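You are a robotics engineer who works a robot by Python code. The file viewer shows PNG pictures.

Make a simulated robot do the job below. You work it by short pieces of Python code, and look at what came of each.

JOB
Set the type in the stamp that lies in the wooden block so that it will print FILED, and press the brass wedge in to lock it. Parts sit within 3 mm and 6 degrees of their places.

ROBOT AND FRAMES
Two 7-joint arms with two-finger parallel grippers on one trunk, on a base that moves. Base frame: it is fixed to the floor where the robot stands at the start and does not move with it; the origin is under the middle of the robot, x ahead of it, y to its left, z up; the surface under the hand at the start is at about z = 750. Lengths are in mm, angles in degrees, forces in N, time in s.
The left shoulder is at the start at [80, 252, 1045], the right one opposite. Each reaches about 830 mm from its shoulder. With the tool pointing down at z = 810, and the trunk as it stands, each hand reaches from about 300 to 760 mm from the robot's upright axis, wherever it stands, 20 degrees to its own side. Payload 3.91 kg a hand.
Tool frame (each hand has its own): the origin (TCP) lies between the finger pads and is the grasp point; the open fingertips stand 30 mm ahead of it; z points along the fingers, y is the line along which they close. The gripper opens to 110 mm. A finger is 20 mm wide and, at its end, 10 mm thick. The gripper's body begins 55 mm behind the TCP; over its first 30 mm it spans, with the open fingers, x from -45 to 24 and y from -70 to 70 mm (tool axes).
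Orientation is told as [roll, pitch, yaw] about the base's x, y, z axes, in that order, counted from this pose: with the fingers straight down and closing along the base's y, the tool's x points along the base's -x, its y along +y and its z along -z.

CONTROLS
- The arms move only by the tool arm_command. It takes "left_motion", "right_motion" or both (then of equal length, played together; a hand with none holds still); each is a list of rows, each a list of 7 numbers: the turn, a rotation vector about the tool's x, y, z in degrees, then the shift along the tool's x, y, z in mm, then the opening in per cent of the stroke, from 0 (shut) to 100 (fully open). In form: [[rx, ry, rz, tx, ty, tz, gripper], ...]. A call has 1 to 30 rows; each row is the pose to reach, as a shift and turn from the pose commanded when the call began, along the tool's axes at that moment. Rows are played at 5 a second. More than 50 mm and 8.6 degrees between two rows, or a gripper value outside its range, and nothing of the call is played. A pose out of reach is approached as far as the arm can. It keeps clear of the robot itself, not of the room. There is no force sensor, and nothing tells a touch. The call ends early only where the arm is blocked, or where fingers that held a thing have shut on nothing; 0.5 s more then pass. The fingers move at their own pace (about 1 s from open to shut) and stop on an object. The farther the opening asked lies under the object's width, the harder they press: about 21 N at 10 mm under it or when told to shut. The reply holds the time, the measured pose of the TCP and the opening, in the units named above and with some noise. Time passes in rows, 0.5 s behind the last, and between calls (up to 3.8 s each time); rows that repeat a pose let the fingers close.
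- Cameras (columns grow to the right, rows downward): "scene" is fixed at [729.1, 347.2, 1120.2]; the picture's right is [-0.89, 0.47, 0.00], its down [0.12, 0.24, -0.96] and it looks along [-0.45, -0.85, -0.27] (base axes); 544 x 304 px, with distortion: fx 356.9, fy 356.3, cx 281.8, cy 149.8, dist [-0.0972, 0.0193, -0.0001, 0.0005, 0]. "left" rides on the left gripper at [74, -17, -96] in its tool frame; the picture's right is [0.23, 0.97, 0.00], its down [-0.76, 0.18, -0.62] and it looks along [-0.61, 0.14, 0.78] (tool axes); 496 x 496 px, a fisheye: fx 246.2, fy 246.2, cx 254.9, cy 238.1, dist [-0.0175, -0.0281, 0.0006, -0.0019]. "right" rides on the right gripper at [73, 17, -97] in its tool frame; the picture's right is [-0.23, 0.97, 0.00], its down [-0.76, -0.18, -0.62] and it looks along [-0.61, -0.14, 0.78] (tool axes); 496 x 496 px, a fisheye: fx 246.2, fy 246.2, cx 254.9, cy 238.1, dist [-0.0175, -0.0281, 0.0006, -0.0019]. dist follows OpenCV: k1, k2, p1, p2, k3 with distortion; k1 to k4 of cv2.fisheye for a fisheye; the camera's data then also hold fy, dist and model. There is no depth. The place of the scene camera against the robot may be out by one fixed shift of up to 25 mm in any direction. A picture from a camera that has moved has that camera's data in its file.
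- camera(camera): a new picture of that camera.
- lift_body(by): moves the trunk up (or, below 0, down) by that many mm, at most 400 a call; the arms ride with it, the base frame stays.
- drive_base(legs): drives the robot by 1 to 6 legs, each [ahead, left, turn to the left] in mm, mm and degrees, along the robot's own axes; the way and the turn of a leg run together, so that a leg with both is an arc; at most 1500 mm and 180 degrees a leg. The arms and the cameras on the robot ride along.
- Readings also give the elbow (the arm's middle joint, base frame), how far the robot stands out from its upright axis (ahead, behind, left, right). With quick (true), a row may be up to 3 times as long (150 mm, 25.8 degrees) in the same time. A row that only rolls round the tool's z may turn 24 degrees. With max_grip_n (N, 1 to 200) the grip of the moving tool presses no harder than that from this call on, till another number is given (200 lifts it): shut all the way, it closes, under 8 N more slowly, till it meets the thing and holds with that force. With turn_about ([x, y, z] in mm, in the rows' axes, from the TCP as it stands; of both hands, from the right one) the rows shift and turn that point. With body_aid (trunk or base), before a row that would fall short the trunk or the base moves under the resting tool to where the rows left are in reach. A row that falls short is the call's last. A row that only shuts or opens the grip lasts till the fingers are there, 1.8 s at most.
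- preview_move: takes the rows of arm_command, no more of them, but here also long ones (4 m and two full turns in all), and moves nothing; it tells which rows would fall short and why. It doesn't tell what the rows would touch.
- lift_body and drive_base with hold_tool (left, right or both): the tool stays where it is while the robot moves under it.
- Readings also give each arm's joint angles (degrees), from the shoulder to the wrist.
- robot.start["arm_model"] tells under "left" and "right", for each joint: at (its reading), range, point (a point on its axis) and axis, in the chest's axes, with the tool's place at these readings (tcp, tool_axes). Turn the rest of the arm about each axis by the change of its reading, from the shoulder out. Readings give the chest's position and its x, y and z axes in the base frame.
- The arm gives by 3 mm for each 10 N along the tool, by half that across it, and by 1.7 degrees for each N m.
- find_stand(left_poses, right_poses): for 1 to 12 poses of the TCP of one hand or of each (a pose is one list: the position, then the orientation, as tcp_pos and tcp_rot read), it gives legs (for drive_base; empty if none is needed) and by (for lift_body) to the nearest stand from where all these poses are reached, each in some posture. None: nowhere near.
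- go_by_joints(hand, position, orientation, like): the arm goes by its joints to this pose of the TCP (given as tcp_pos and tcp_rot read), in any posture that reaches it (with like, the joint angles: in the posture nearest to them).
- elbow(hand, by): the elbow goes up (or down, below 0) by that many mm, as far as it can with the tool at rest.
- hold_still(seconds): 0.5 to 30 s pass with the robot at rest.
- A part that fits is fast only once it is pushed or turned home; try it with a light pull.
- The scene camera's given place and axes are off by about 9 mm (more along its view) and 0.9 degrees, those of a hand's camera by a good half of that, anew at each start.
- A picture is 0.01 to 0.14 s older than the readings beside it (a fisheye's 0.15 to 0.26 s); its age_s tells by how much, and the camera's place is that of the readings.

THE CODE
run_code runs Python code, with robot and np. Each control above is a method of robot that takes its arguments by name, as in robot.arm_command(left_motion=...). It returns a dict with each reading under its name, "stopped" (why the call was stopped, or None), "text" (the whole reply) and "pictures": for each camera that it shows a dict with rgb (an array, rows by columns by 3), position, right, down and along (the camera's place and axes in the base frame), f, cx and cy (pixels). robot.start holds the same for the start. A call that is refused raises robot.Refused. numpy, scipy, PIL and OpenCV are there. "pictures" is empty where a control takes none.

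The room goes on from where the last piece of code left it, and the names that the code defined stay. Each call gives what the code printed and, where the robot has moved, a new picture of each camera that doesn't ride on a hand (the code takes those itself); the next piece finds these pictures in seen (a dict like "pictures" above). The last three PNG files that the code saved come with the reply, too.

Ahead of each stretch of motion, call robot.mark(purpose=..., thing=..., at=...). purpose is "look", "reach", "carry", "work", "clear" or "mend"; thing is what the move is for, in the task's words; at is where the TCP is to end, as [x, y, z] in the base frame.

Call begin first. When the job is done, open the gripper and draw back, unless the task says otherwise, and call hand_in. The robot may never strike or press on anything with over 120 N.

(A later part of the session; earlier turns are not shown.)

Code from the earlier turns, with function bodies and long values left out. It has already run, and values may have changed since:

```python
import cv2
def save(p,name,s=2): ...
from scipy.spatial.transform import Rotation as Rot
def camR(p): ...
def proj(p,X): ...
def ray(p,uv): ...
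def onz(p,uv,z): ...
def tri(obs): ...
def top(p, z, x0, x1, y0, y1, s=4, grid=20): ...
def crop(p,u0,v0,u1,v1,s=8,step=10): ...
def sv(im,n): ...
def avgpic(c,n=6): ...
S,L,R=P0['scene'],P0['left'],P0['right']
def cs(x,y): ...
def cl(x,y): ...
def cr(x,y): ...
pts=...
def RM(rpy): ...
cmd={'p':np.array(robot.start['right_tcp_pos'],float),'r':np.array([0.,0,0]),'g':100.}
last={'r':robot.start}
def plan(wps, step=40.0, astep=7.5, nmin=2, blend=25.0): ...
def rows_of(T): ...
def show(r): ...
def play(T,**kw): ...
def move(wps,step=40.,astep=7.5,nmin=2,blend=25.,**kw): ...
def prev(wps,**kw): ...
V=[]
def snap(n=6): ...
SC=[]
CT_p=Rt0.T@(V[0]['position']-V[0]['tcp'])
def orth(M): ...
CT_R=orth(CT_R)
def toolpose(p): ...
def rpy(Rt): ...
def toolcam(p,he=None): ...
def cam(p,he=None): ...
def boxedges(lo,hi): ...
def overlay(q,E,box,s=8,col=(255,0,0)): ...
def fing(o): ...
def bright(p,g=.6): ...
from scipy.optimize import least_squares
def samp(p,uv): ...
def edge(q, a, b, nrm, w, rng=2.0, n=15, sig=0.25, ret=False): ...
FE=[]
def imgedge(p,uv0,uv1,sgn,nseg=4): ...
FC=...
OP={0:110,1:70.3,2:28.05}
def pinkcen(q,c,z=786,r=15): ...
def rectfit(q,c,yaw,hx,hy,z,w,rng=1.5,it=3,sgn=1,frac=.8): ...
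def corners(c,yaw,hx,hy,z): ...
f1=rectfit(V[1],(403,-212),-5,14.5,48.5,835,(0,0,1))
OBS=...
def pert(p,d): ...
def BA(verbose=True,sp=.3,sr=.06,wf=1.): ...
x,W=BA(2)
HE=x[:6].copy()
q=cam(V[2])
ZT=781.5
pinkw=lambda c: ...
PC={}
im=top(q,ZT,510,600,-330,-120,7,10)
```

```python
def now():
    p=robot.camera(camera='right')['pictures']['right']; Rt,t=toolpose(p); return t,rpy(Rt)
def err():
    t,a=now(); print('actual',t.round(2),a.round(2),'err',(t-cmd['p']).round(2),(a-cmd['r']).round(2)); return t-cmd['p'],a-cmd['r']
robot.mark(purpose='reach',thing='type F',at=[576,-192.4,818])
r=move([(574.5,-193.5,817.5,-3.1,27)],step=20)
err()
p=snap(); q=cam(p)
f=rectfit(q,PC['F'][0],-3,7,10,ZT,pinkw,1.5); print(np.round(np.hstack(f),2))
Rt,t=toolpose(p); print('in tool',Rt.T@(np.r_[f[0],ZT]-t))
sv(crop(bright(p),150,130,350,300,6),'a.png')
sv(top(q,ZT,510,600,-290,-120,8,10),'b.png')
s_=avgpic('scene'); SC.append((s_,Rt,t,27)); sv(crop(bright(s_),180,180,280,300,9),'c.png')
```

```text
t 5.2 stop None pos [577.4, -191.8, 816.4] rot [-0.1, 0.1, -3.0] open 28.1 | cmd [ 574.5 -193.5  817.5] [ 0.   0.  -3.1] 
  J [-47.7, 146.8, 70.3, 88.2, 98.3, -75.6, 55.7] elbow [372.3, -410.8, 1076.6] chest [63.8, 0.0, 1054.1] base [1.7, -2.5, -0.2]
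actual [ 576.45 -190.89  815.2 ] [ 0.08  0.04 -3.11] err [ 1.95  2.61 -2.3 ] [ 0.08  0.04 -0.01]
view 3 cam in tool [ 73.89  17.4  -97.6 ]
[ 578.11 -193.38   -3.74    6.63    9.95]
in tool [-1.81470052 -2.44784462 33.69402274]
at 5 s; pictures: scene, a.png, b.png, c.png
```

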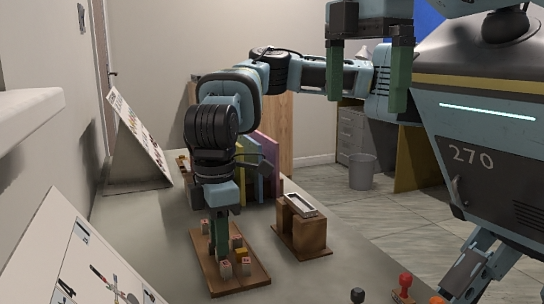

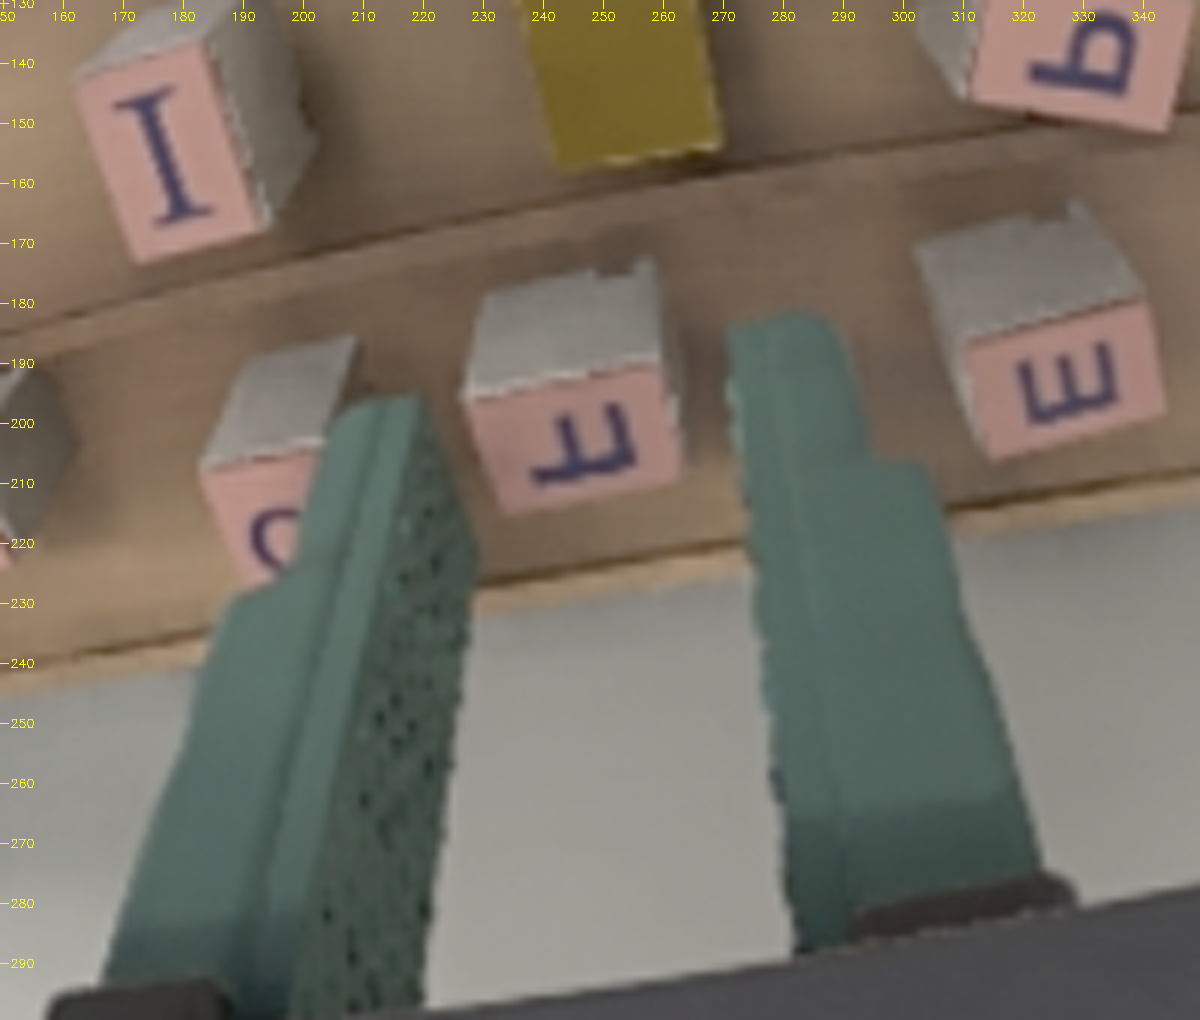

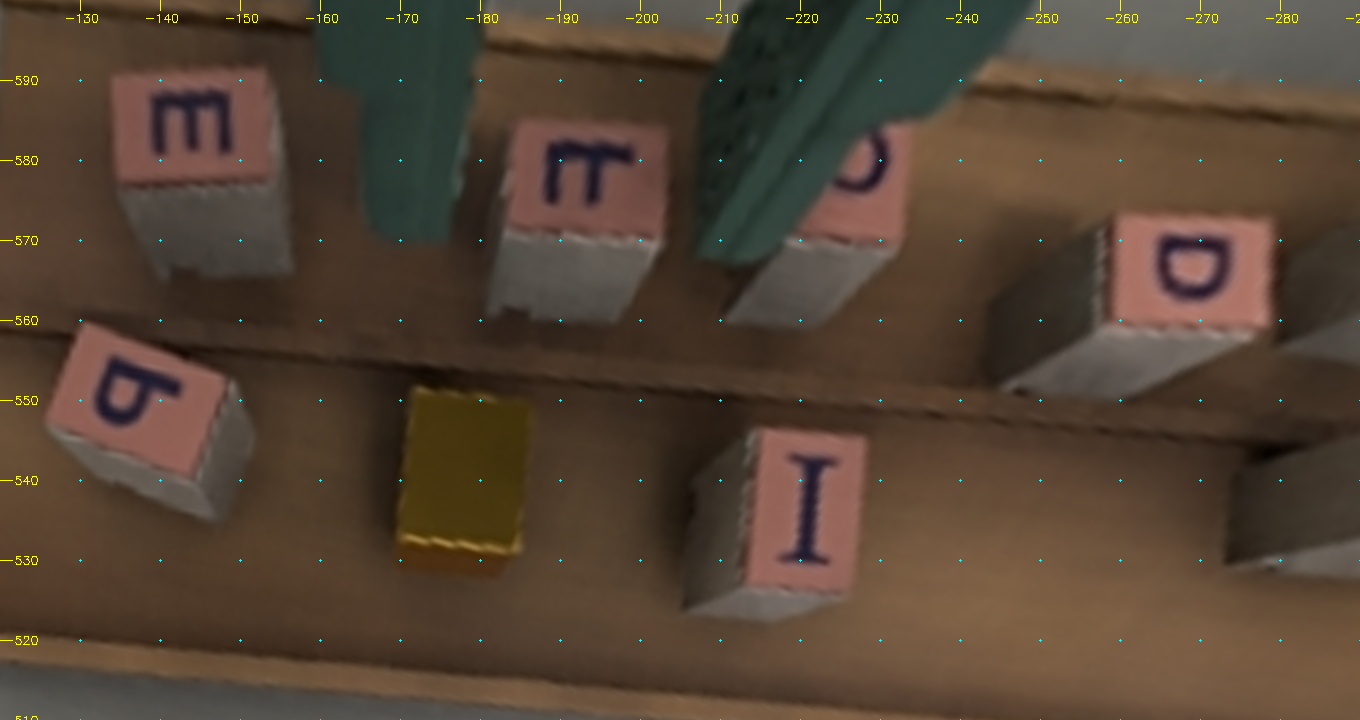

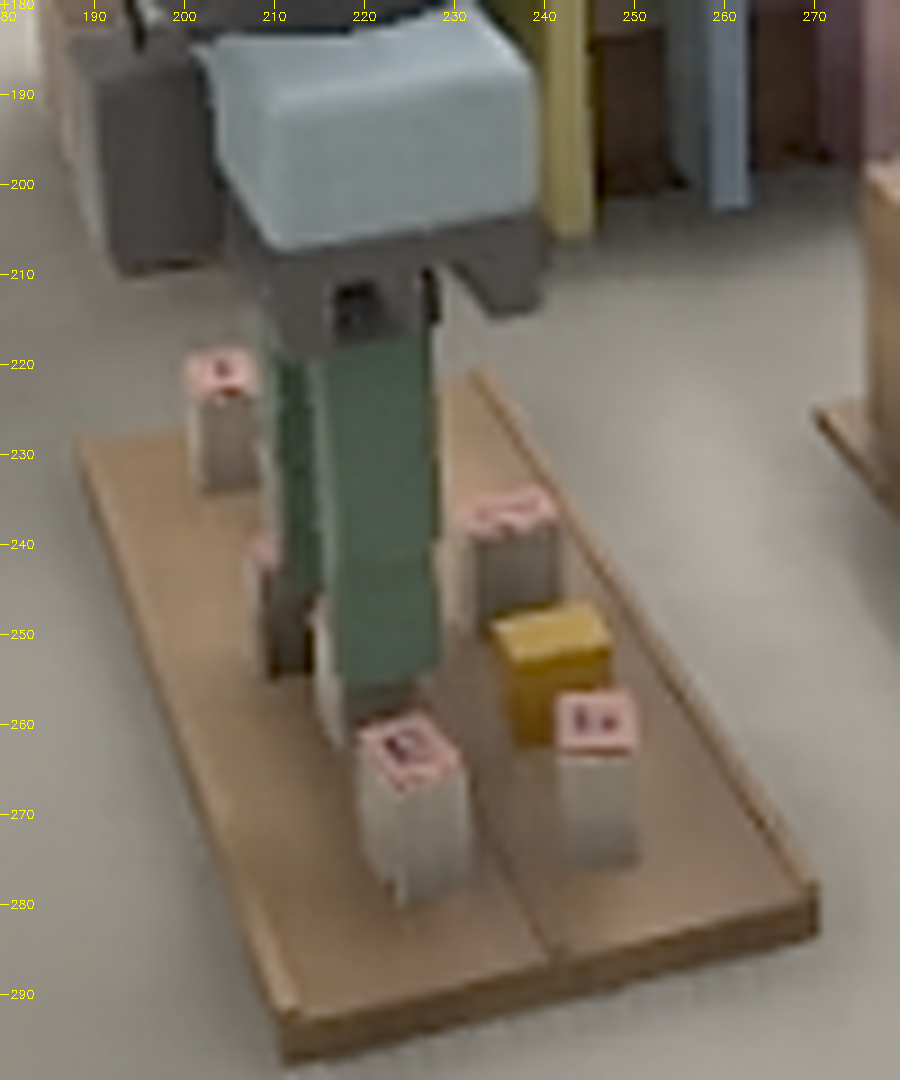

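```python
for i in range(3):
    rr=robot.camera(camera='right'); print(rr['taken'],rr['pictures']['right']['age_s'],toolpose(rr['pictures']['right'])[1])
err()
p=snap(); q=cam(p)
f=rectfit(q,PC['F'][0],-3,7,10,ZT,pinkw,1.5); print(np.round(np.hstack(f),2))
Rt,t=toolpose(p); print('in tool',Rt.T@(np.r_[f[0],ZT]-t))
def FK(r):
    m=robot.start['arm_model']['right']; Rr=np.eye(3); tt=np.zeros(3)
    for a0,a,pt,ax in zip(m['at'],r['right_joint angles'],m['point'],m['axis']):
        Rj=Rot.from_rotvec(np.array(ax)*np.radians(a-a0)).as_matrix(); tj=np.array(pt)-Rj@pt
        tt=tt+Rr@tj; Rr=Rr@Rj
    A=np.array(r['chest axes']).T
    return np.array(r['chest position'])+A@(Rr@m['tcp']+tt)
print(FK(robot.start),FK(last['r']))
```

```text
0.155 [ 576.452612   -190.88624943  815.19875503]
 0.155 [ 576.452612   -190.88624943  815.19875503]
 0.155 [ 576.452612   -190.88624943  815.19875503]
actual [ 576.45 -190.89  815.2 ] [ 0.08  0.04 -3.11] err [ 1.95  2.61 -2.3 ] [ 0.08  0.04 -0.01]
view 4 cam in tool [ 73.89  17.4  -97.6 ]
[ 578.1  -193.35   -3.76    6.61    9.95]
in tool [-1.80251033 -2.42240008 33.69406779]
[ 382.092294   -486.47974745 1108.66557433] [ 576.97537328 -190.94823343  816.57903319]
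at 5 s; pictures: none, as the robot has not moved
```

```python
r=robot.hold_still(seconds=1.0); last['r']=r; show(r); print(FK(r))
err()
p=snap(); q=cam(p)
f=rectfit(q,PC['F'][0],-3,7,10,ZT,pinkw,1.5); print(np.round(np.hstack(f),2))
Rt,t=toolpose(p); print('in tool',Rt.T@(np.r_[f[0],ZT]-t))
```

```text
t 6.2 stop None pos [576.9, -191.8, 816.4] rot [0.1, 0.1, -3.2] open 28.1 | cmd [ 574.5 -193.5  817.5] [ 0.   0.  -3.1] 
  J [-47.7, 146.7, 70.2, 88.2, 98.2, -75.6, 55.8] elbow [372.3, -410.8, 1076.6] chest [63.6, 0.0, 1054.3] base [1.7, -2.5, -0.2]
[ 577.01831268 -192.37768672  816.41764171]
actual [ 575.96 -190.82  815.21] [ 0.08  0.03 -3.14] err [ 1.46  2.68 -2.29] [ 0.08  0.03 -0.04]
view 5 cam in tool [ 73.96  17.58 -97.54]
[ 577.36 -193.3    -2.92    6.65    9.79]
in tool [-1.55751668 -2.44646345 33.70598678]
at 6 s; pictures: scene
```

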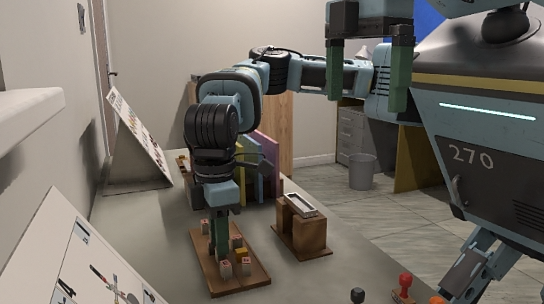

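```python
q=cam(V[5])
for k,c in {'E':(584,-144),'F':(578,-193.5),'D':(565.5,-269),'I':(535.5,-221),'P':(549.5,-138)}.items():
    X=pinkcen(q,c,ZT); print(k,X.round(2)); OBS.append((5,k,proj(q,X),.3))
AL=[1.]
def toolpose(p):
    Rt=orth(camR(p))@CT_R.T; t=p['position']-Rt@CT_p
    if 'tcp' in p: t=p['tcp']+AL[0]*(t-p['tcp'])
    return Rt,t
for a in (1.,0.):
    AL[0]=a; print('alpha',a); x,W=BA(1,sp=1.,sr=.1)
```

```text
E [ 584.73 -144.03  781.5 ]
F [ 578.45 -192.86  781.5 ]
D [ 566.16 -268.61  781.5 ]
I [ 535.87 -220.78  781.5 ]
P [ 550.67 -136.48  781.5 ]
alpha 1.0
HE [ 0.1  -0.19  0.23 -2.78  3.59  3.83] sd [0.23 0.14 0.13 0.48 0.34 1.2 ] fing [-0.42 -0.28  1.73 -0.31] S [-0.37  0.27  0.1  11.59  2.69  1.95] L [-0.7   0.25 -0.22  8.28  1.87 -0.01]
rms [np.float64(0.41), np.float64(0.85), np.float64(0.95)]
 v 0 [-0.02 -0.   -0.    0.09 -0.27  0.01]
 v 1 [ 0.05  0.02 -0.01  0.06  0.58 -0.65]
 v 2 [ 0.02 -0.02 -0.05 -2.03 -0.46  0.99]
 v 5 [-0.02 -0.01  0.05  0.92  0.02 -0.29]
D [ 566.11 -267.19  783.04] [1.1  0.84 1.64]
E [ 584.47 -144.36  783.47] [1.69 0.86 2.73]
F [ 578.35 -192.34  783.52] [1.28 0.7  1.98]
I [ 536.42 -220.27  782.36] [1.01 0.71 1.7 ]
L [ 541.39 -304.25  782.99] [1.13 1.   1.75]
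O [ 579.7  -227.03  781.34] [1.5  1.87 2.34]
P [ 550.84 -136.97  783.79] [1.11 0.8  1.96]
T [ 571.16 -313.06  781.88] [1.26 1.1  1.82]
base -x+y [ 376.75 -129.72  751.83] [1.22 1.21 2.26]
st +x+y [ 424.14 -161.15  831.3 ] [0.87 0.81 1.87]
st +x-y [ 415.24 -257.26  832.14] [0.84 0.77 1.81]
st -x+y [ 394.91 -158.73  832.15] [0.84 0.85 1.91]
st -x-y [ 386.27 -254.78  831.47] [0.82 0.79 1.85]
tray -x+y [ 520.35 -103.35  758.02] [1.31 1.11 2.1 ]
tray -x-y [ 499.9  -332.85  755.14] [1.31 1.13 2.09]
alpha 0.0
HE [ 0.04 -0.21  0.25 -2.69  3.67  3.96] sd [0.23 0.14 0.13 0.48 0.34 1.19] fing [-0.42 -0.26  1.72 -0.28] S [-0.36  0.3   0.18 11.54  1.42  2.49] L [-0.75  0.16 -0.22  8.29  1.49  0.27]
rms [np.float64(0.42), np.float64(0.85), np.float64(0.95)]
 v 0 [-0.03  0.01  0.    0.08 -0.22  0.18]
 v 1 [ 0.05 -0.   -0.01  0.33 -0.01 -1.1 ]
 v 2 [ 0.   -0.01 -0.06 -1.15 -0.02  1.66]
 v 5 [-0.01 -0.01  0.04  0.17  0.14 -0.54]
D [ 566.06 -267.73  784.31] [1.   0.83 1.65]
E [ 584.3  -145.32  784.94] [1.63 0.85 2.73]
F [ 578.18 -193.07  785.01] [1.19 0.68 1.99]
I [ 536.47 -220.92  783.64] [0.91 0.7  1.71]
L [ 541.46 -304.81  784.08] [1.04 0.99 1.77]
O [ 579.67 -227.7   782.6 ] [1.42 1.86 2.34]
P [ 550.93 -137.88  784.92] [1.01 0.79 1.96]
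T [ 571.17 -313.61  783.02] [1.17 1.09 1.84]
base -x+y [ 377.14 -130.34  752.86] [1.17 1.2  2.26]
st +x+y [ 424.31 -161.67  832.29] [0.82 0.8  1.87]
st +x-y [ 415.34 -257.71  833.17] [0.8  0.75 1.81]
st -x+y [ 395.11 -159.22  833.11] [0.79 0.84 1.91]
st -x-y [ 386.39 -255.21  832.48] [0.78 0.77 1.85]
tray -x+y [ 520.52 -104.1   759.19] [1.23 1.1  2.1 ]
tray -x-y [ 499.88 -333.25  756.52] [1.25 1.12 2.1 ]
at 6 s; pictures: none, as the robot has not moved
```

```python
HE=x[:6].copy(); AL[0]=0.3
q=cam(V[5]); Rt,t=toolpose(V[5]); zt=t[2]-31.2
f=rectfit(q,(576.5,-193.3),-3,7,10,zt,pinkw,1.5); print(np.round(np.hstack(f),2),zt)
it=Rt.T@(np.r_[f[0],zt]-t); print(it)
d=Rt@(it-np.array([-4,0,20])); print(d)
g=cmd['p']+d
robot.mark(purpose='reach',thing='type F',at=list(map(float,t+d)))
T=[]
for a,b,gg in [(.5,0,24),(.9,.05,24),(1,.35,24),(1,.75,24),(1,1,24)]:
    T.append(np.r_[cmd['p']+d*[a,a,b],0,0,-3.1,gg/1.1])
r=play(np.array(T)); err()
p=snap(); q=cam(p); Rt,t=toolpose(p)
f=rectfit(q,(576.5,-193.3),-3,7,10,zt,pinkw,1.5); print(np.round(np.hstack(f),2),zt)
print(Rt.T@(np.r_[f[0],zt]-t))
sv(crop(bright(p),150,130,350,300,6),'a.png')
sv(top(q,zt,510,600,-290,-120,8,10),'b.png')
```

```text
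[ 576.18 -193.44   -8.79    6.99    9.61] 784.8430484055662
[ 0.31530409 -2.00135905 31.19745626]
[ -4.42358597  -1.74659716 -11.19783906]
t 7.7 stop None pos [569.9, -194.5, 806.7] rot [0.1, 0.0, -3.2] open 23.9 | cmd [ 570.08 -195.25  806.3 ] [ 0.   0.  -3.1] 
  J [-48.2, 145.9, 69.4, 89.9, 97.3, -74.3, 56.6] elbow [367.1, -416.3, 1076.1] chest [63.6, 0.0, 1054.3] base [1.7, -2.5, -0.2]
actual [ 568.99 -194.72  805.77] [-0.05 -0.07 -3.2 ] err [-1.08  0.52 -0.53] [-0.05 -0.07 -0.1 ]
view 6 cam in tool [ 73.84  16.67 -97.77]
[ 576.7  -193.99   -4.61    6.64    9.3 ] 784.8430484055662
[-7.0030901   0.99189745 21.58600719]
at 8 s; pictures: scene, a.png, b.png
```

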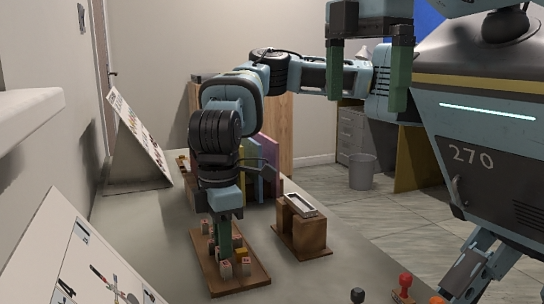

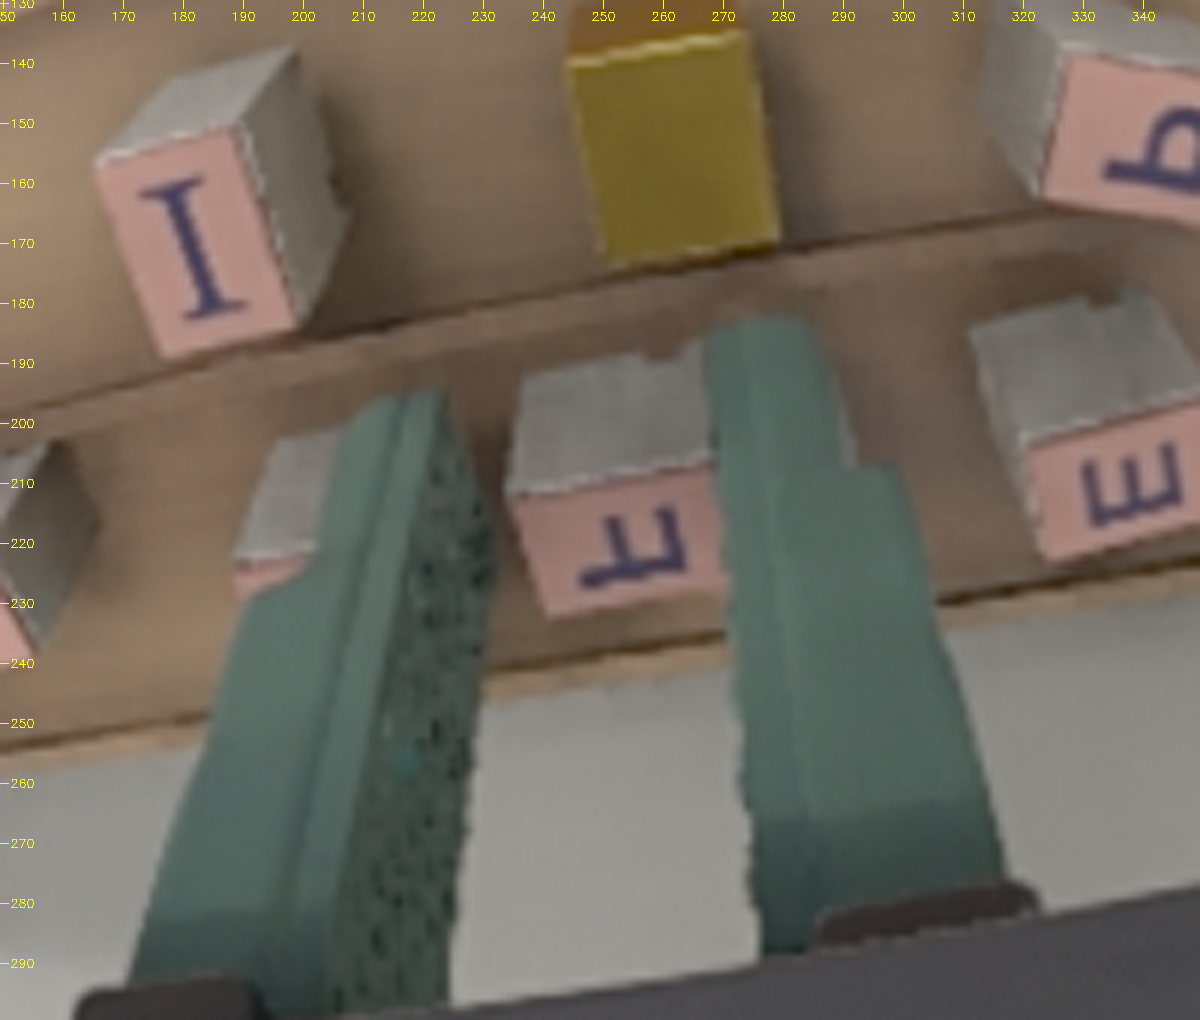

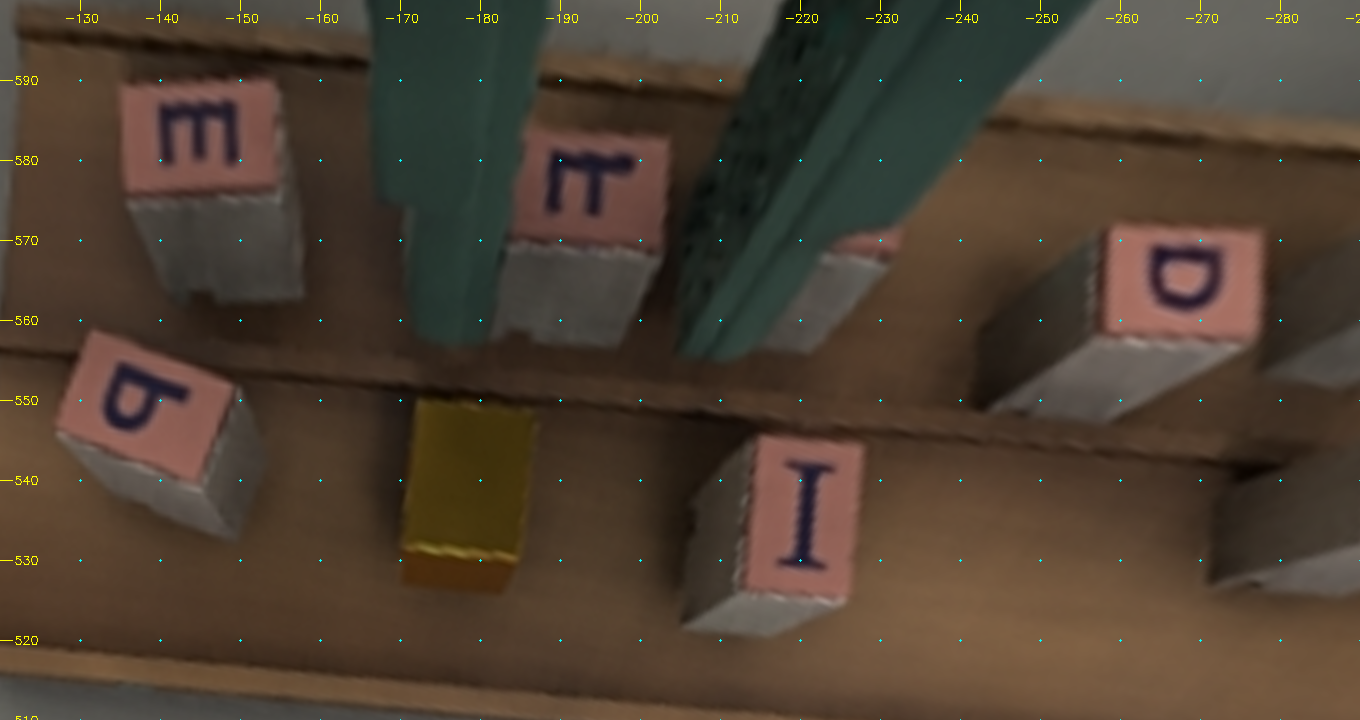

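```python
q=cam(V[6])
for k,c in {'E':(583,-145),'D':(564.5,-268),'I':(535.5,-220.5),'P':(549.5,-138.5)}.items():
    X=pinkcen(q,c,zt); OBS.append((6,k,proj(q,X),.3))
OBS+=[('S','E',np.array(cs(403,662)),.8),('S','F',np.array(cs(358,547)),.8),('S','T',np.array(cs(237,328)),.8)]
x,W=BA(1,sp=1.,sr=.1)
s_=avgpic('scene'); Sc=pert(s_,x[6:12])
Rt,t=toolpose(V[6])
E=[(t+Rt@a,t+Rt@b) for a,b in fing(24+1.7)]
sv(overlay(bright(Sc),E,np.array([190,215,260,290]),14),'a.png')
sv(crop(bright(Sc),190,215,260,290,14),'b.png')
```

```text
HE [ 0.07 -0.18  0.25 -2.73  3.6   3.89] sd [0.21 0.13 0.13 0.46 0.33 1.19] fing [-0.42 -0.26  1.72 -0.3 ] S [-0.3   0.22  0.2  10.29  1.73  1.8 ] L [-0.72  0.18 -0.24  8.29  1.52  0.25]
rms [np.float64(0.41), np.float64(0.85), np.float64(0.95)]
 v 0 [-0.03  0.01  0.    0.12 -0.12  0.12]
 v 1 [ 0.04  0.   -0.01  0.19  0.14 -0.72]
 v 2 [ 0.01 -0.01 -0.07 -1.7  -0.2   1.86]
 v 5 [-0.01 -0.01  0.02  0.08  0.08 -0.01]
 v 6 [ 0.01 -0.    0.05  0.5  -0.01 -0.89]
D [ 565.72 -267.45  784.6 ] [0.88 0.76 1.53]
E [ 583.97 -145.07  785.06] [1.15 0.66 1.87]
F [ 577.88 -192.85  785.12] [1.04 0.59 1.78]
I [ 536.13 -220.69  783.92] [0.79 0.63 1.61]
L [ 541.12 -304.48  784.37] [0.93 0.94 1.68]
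O [ 579.3  -227.42  782.89] [1.32 1.83 2.24]
P [ 550.53 -137.63  785.06] [0.9  0.69 1.83]
T [ 570.81 -313.27  783.25] [1.03 1.01 1.7 ]
base -x+y [ 376.93 -130.26  753.18] [1.11 1.15 2.18]
st +x+y [ 424.13 -161.58  832.5 ] [0.76 0.74 1.81]
st +x-y [ 415.18 -257.52  833.39] [0.73 0.72 1.74]
st -x+y [ 394.95 -159.14  833.31] [0.73 0.79 1.85]
st -x-y [ 386.27 -255.04  832.71] [0.72 0.74 1.79]
tray -x+y [ 520.17 -103.97  759.47] [1.14 1.02 2.01]
tray -x-y [ 499.64 -332.98  756.79] [1.18 1.08 2.01]
at 8 s; pictures: a.png, b.png
```

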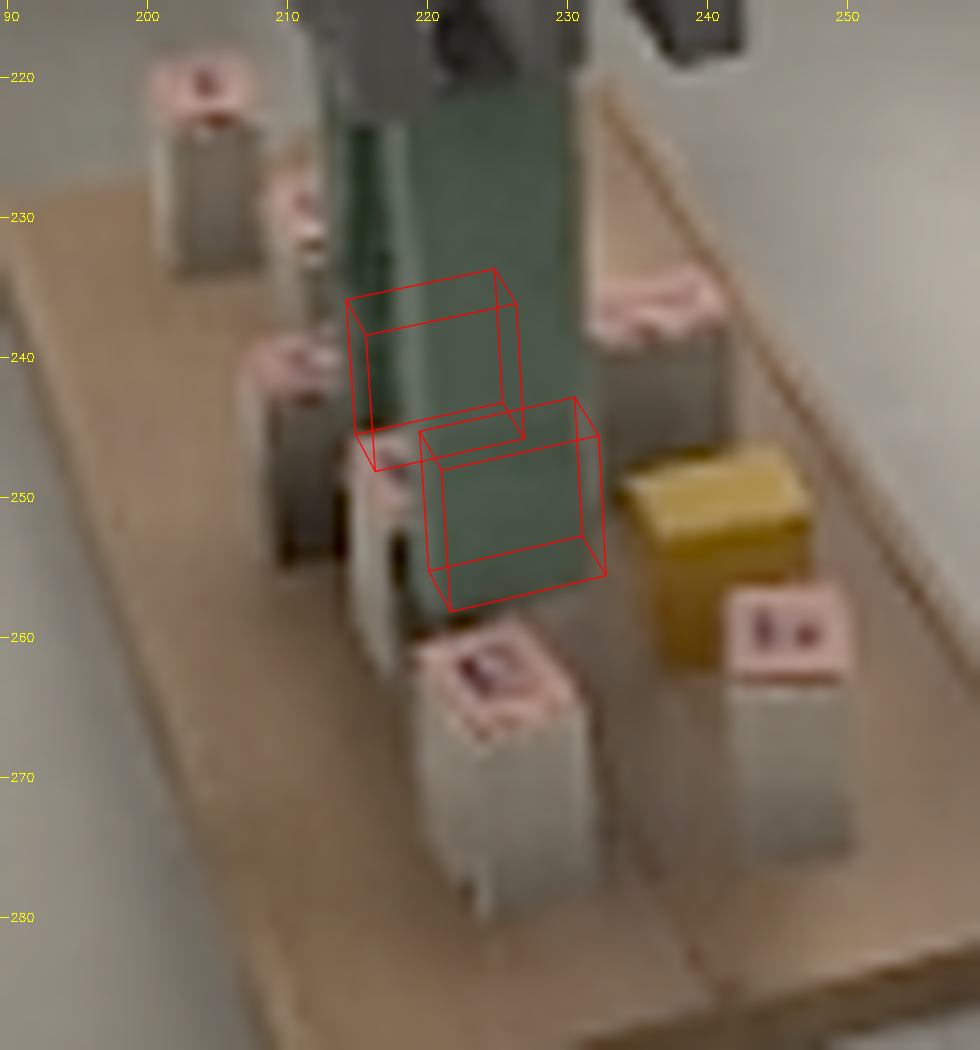

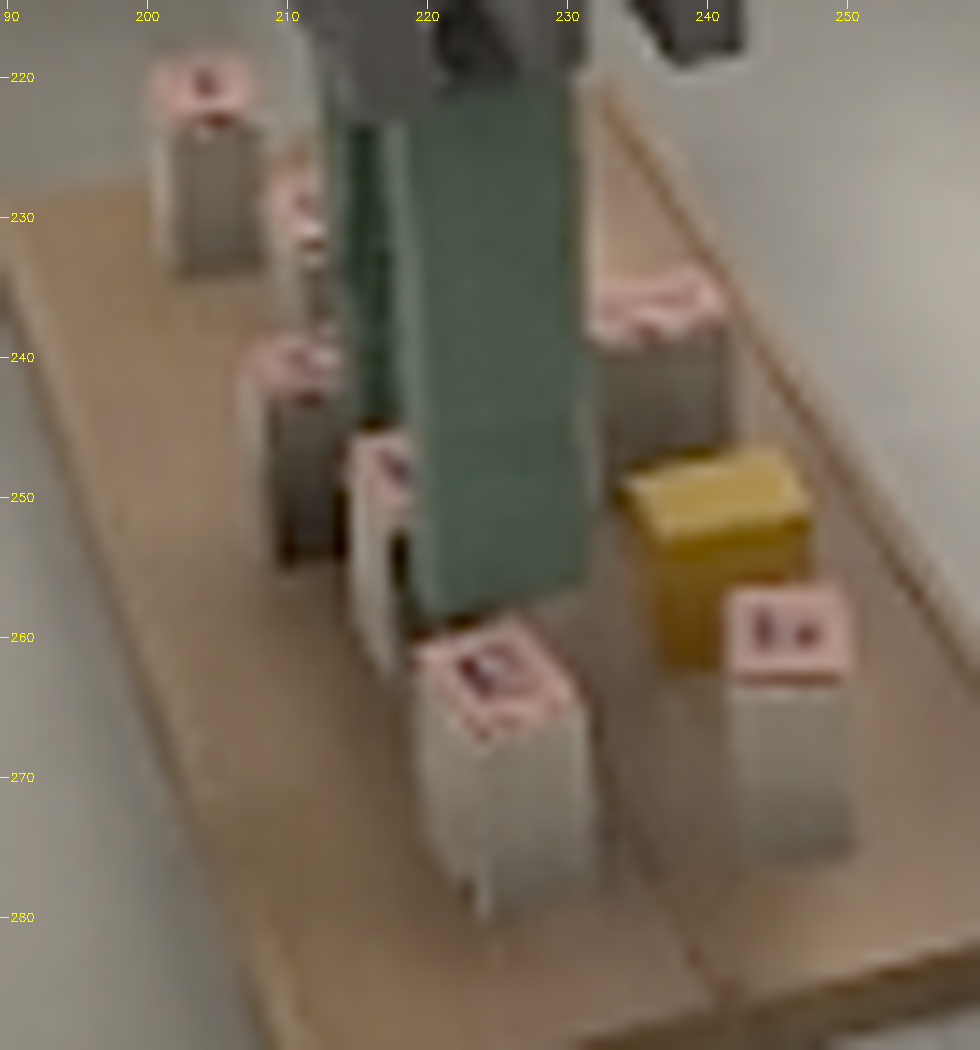

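```python
robot.mark(purpose='reach',thing='type F',at=[571.6,-194,806.3])
g=cmd['p']+[1.6,1.2,0]
T=[np.r_[g,cmd['r'],cmd['g']],np.r_[g,cmd['r'],0]]
r=play(np.array(T)); err()
p=snap(); q=cam(p); Rt,t=toolpose(p)
sv(crop(bright(p),200,160,320,270,9),'a.png')
sv(top(q,zt,510,600,-290,-120,8,10),'b.png')
s_=avgpic('scene'); SC.append((s_,len(V)-1)); sv(crop(bright(s_),190,215,260,290,14),'c.png')
```

```text
t 8.4 stop None pos [571.3, -195.1, 804.8] rot [0.1, 0.1, -3.2] open 19.1 | cmd [ 571.68 -194.05  806.3 ] [ 0.   0.  -3.1] 
  J [-48.3, 146.1, 69.4, 89.5, 97.4, -74.3, 56.4] elbow [369.9, -415.3, 1077.3] chest [63.6, 0.0, 1054.3] base [1.7, -2.5, -0.2]
actual [ 570.67 -193.85  805.74] [ 0.12 -0.   -3.29] err [-1.01  0.2  -0.56] [ 0.12 -0.   -0.19]
view 7 cam in tool [ 73.68  18.   -99.64]
at 8 s; pictures: scene, a.png, b.png, c.png
```

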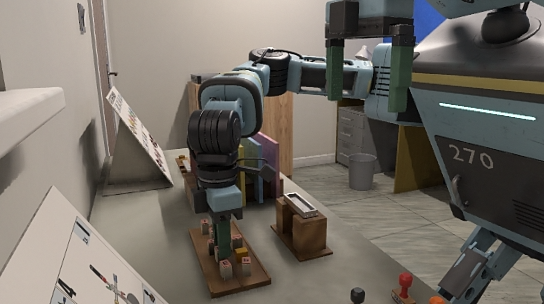

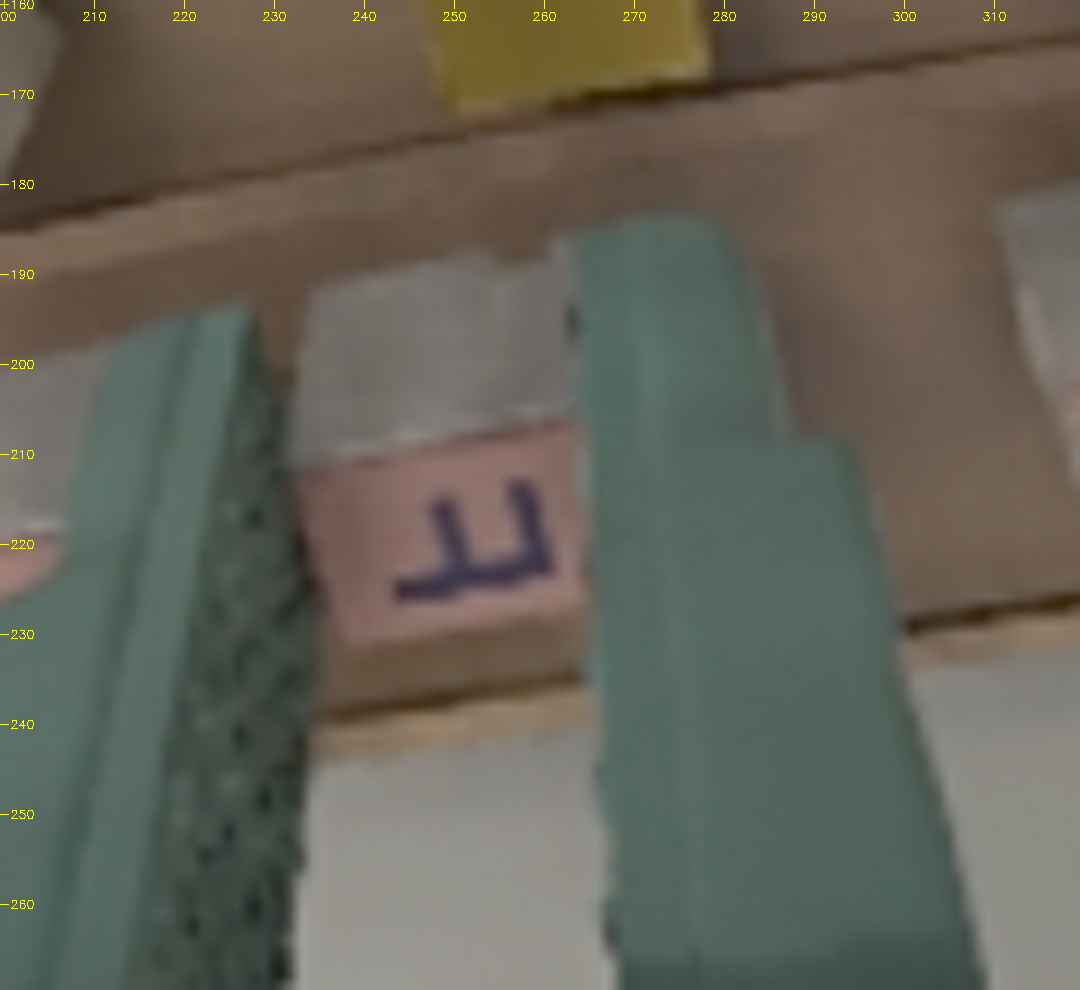

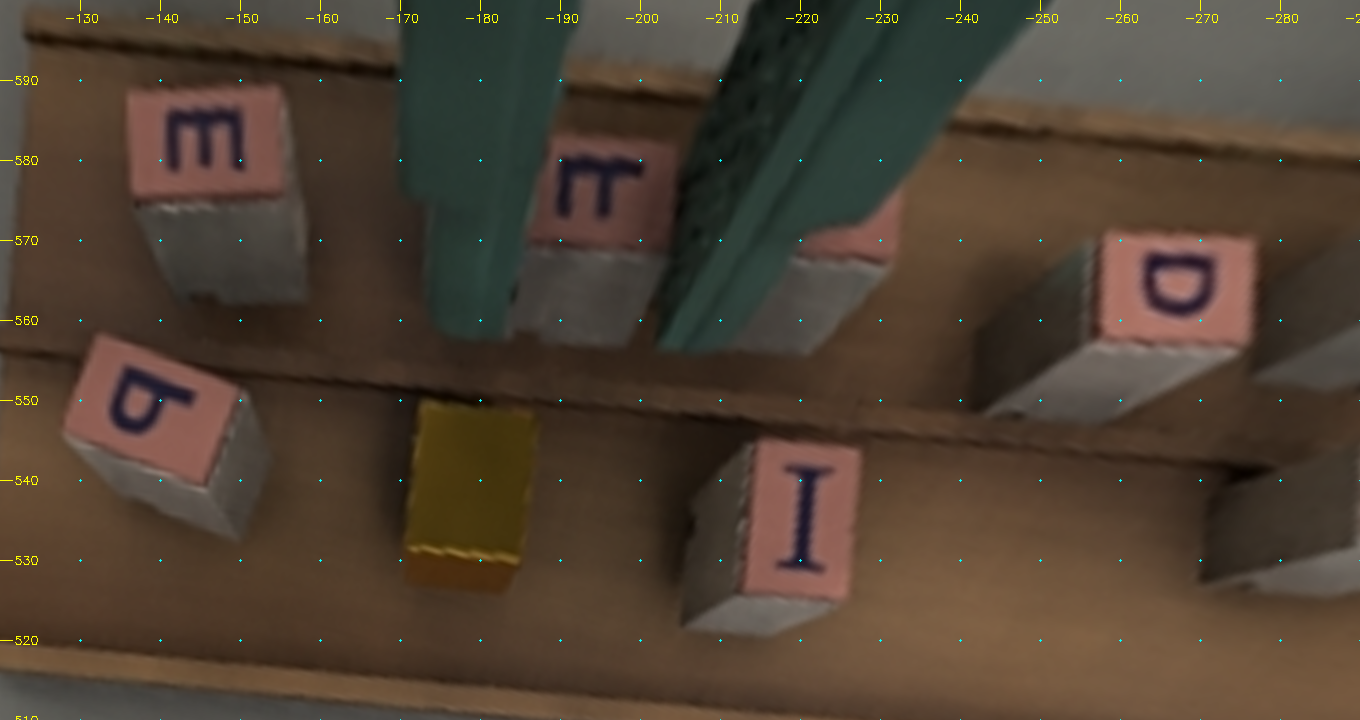

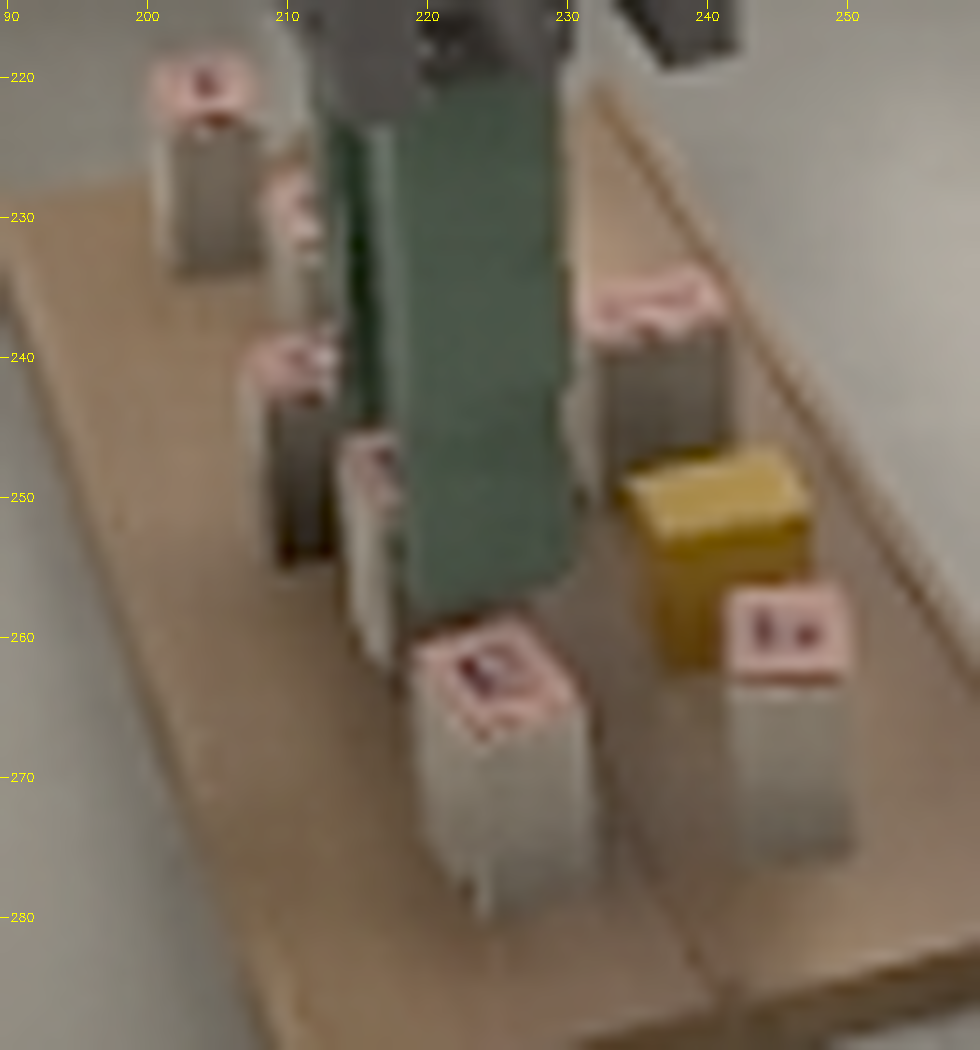

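```python
AL[0]=1.
robot.mark(purpose='carry',thing='type F',at=[402.3,-238.5,886])
T=plan([(571.7,-194,850,-3.1,0),(490,-215,905,-50,0),(402.3,-238.5,908,-92,0),(402.3,-238.5,886,-95.2,0)],step=30,astep=8,blend=20)
print(T.round(1))
r=play(T); err()
p=snap(); save(p,'a.png',2); q=cam(p)
sv(top(q,832,365,445,-285,-145,9,10),'b.png')
s_=avgpic('scene'); SC.append((s_,len(V)-1)); sv(crop(bright(s_),260,150,340,230,12),'c.png')
```

```text
[[ 571.7 -194.   818.     0.     0.    -3.1    0. ]
 [ 570.3 -194.4  841.1    0.     0.    -3.9    0. ]
 [ 557.4 -197.7  859.5    0.     0.   -11.3    0. ]
 [ 543.9 -201.2  868.7    0.     0.   -19.1    0. ]
 [ 530.3 -204.6  877.8    0.     0.   -26.8    0. ]
 [ 516.8 -208.1  887.     0.     0.   -34.6    0. ]
 [ 503.2 -211.6  896.     0.     0.   -42.4    0. ]
 [ 488.9 -215.3  902.5    0.     0.   -50.2    0. ]
 [ 473.4 -219.4  905.5    0.     0.   -57.9    0. ]
 [ 457.2 -223.8  906.1    0.     0.   -65.7    0. ]
 [ 441.  -228.1  906.7    0.     0.   -73.5    0. ]
 [ 424.7 -232.5  907.2    0.     0.   -81.3    0. ]
 [ 409.  -236.7  906.1    0.     0.   -89.     0. ]
 [ 402.3 -238.5  895.7    0.     0.   -93.8    0. ]
 [ 402.3 -238.5  886.     0.     0.   -95.2    0. ]]
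t 11.9 stop None pos [401.6, -237.0, 885.8] rot [0.1, 0.0, -94.9] open 19.1 | cmd [ 402.3 -238.5  886. ] [  0.    0.  -95.2] 
  J [-29.4, 124.1, 65.0, 130.7, 100.1, -79.0, 165.4] elbow [270.5, -511.4, 1130.4] chest [64.1, 0.1, 1056.1] base [1.7, -2.5, -0.2]
actual [ 401.24 -236.99  885.16] [ -0.    -0.14 -94.88] err [-1.06  1.51 -0.84] [-0.   -0.14  0.32]
view 8 cam in tool [ 73.06  16.49 -97.97]
at 12 s; pictures: scene, a.png, b.png, c.png
```

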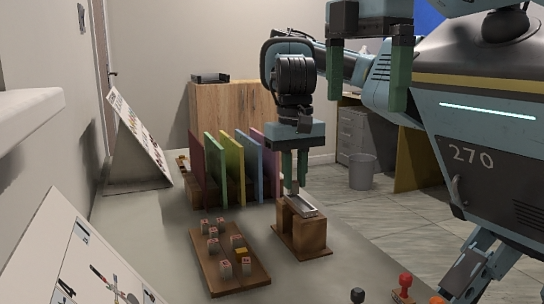

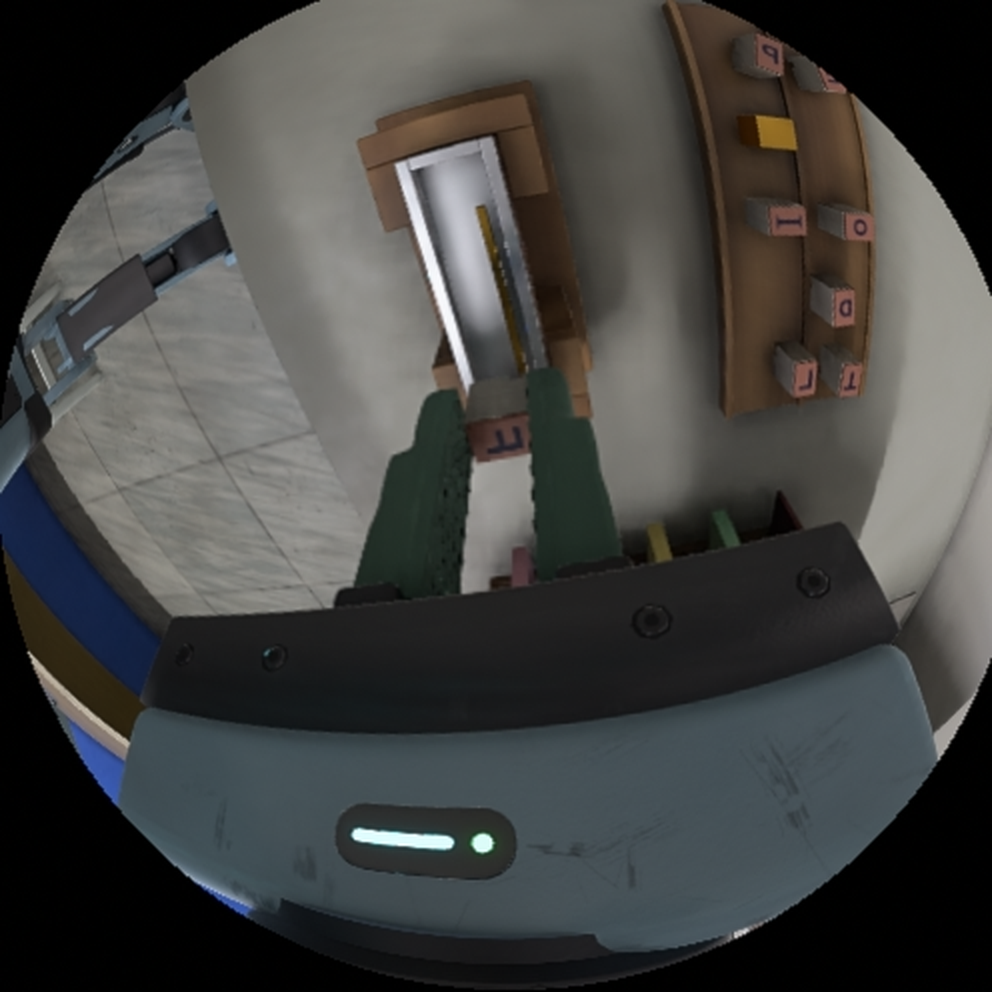

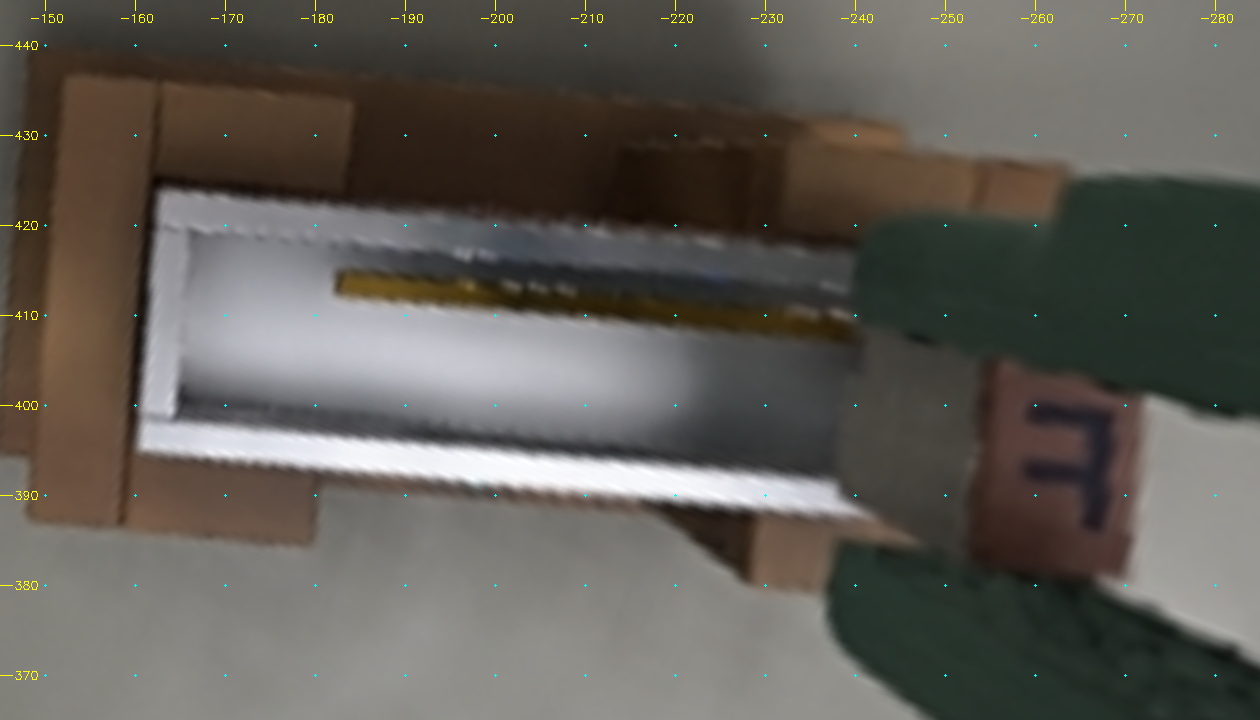

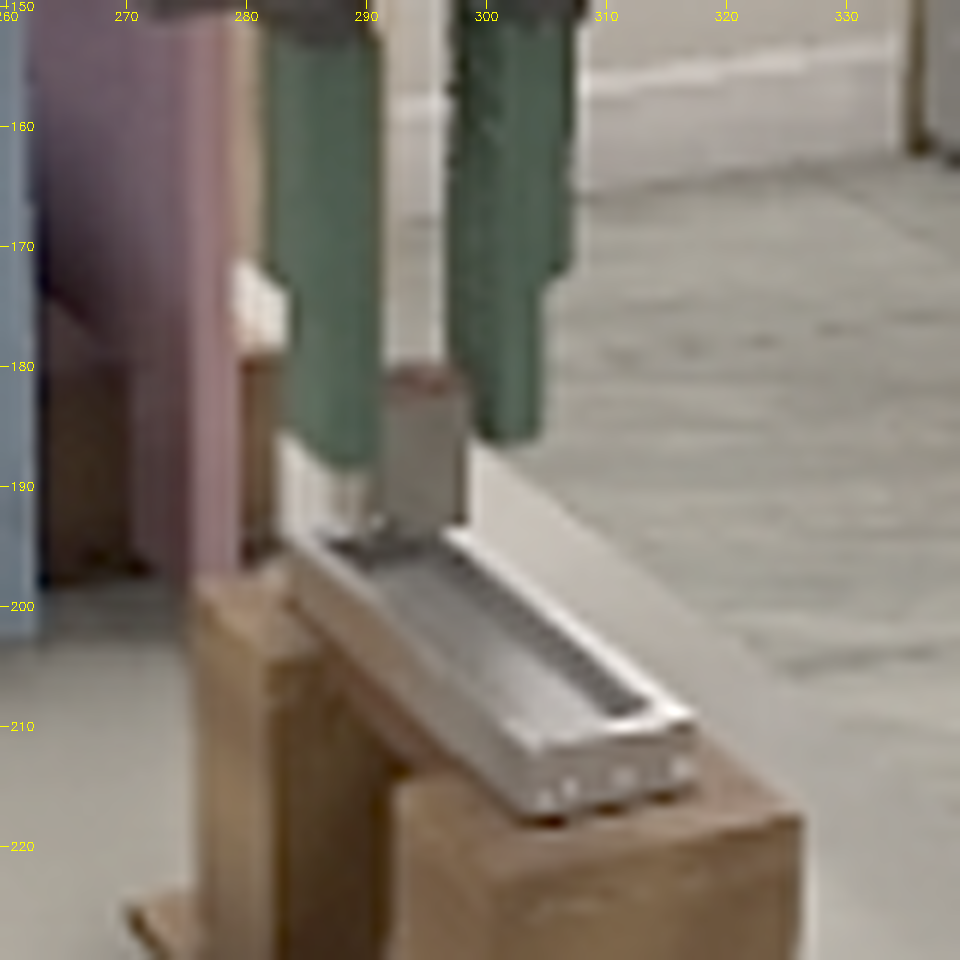

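```python
q=cam(V[8])
for k in 'IDLTP':
    X=pinkcen(q,W[k],784.3); print(k,X.round(2),W[k].round(2)); OBS.append((8,k,proj(q,X),.4))
import matplotlib; matplotlib.use('Agg')
```

```text
I [ 536.04 -221.    784.3 ] [ 536.13 -220.69  783.92]
D [ 565.66 -268.21  784.3 ] [ 565.72 -267.45  784.6 ]
L [ 541.15 -305.33  784.3 ] [ 541.12 -304.48  784.37]
T [ 570.44 -312.95  784.3 ] [ 570.81 -313.27  783.25]
P [ 550.83 -138.09  784.3 ] [ 550.53 -137.63  785.06]
Traceback (most recent call last):
  File "code21", line 5, in <module>
    import matplotlib; matplotlib.use('Agg')
    ^^^^^^^^^^^^^^^^^
ModuleNotFoundError: No module named 'matplotlib'
at 12 s; pictures: none, as the robot has not moved
```

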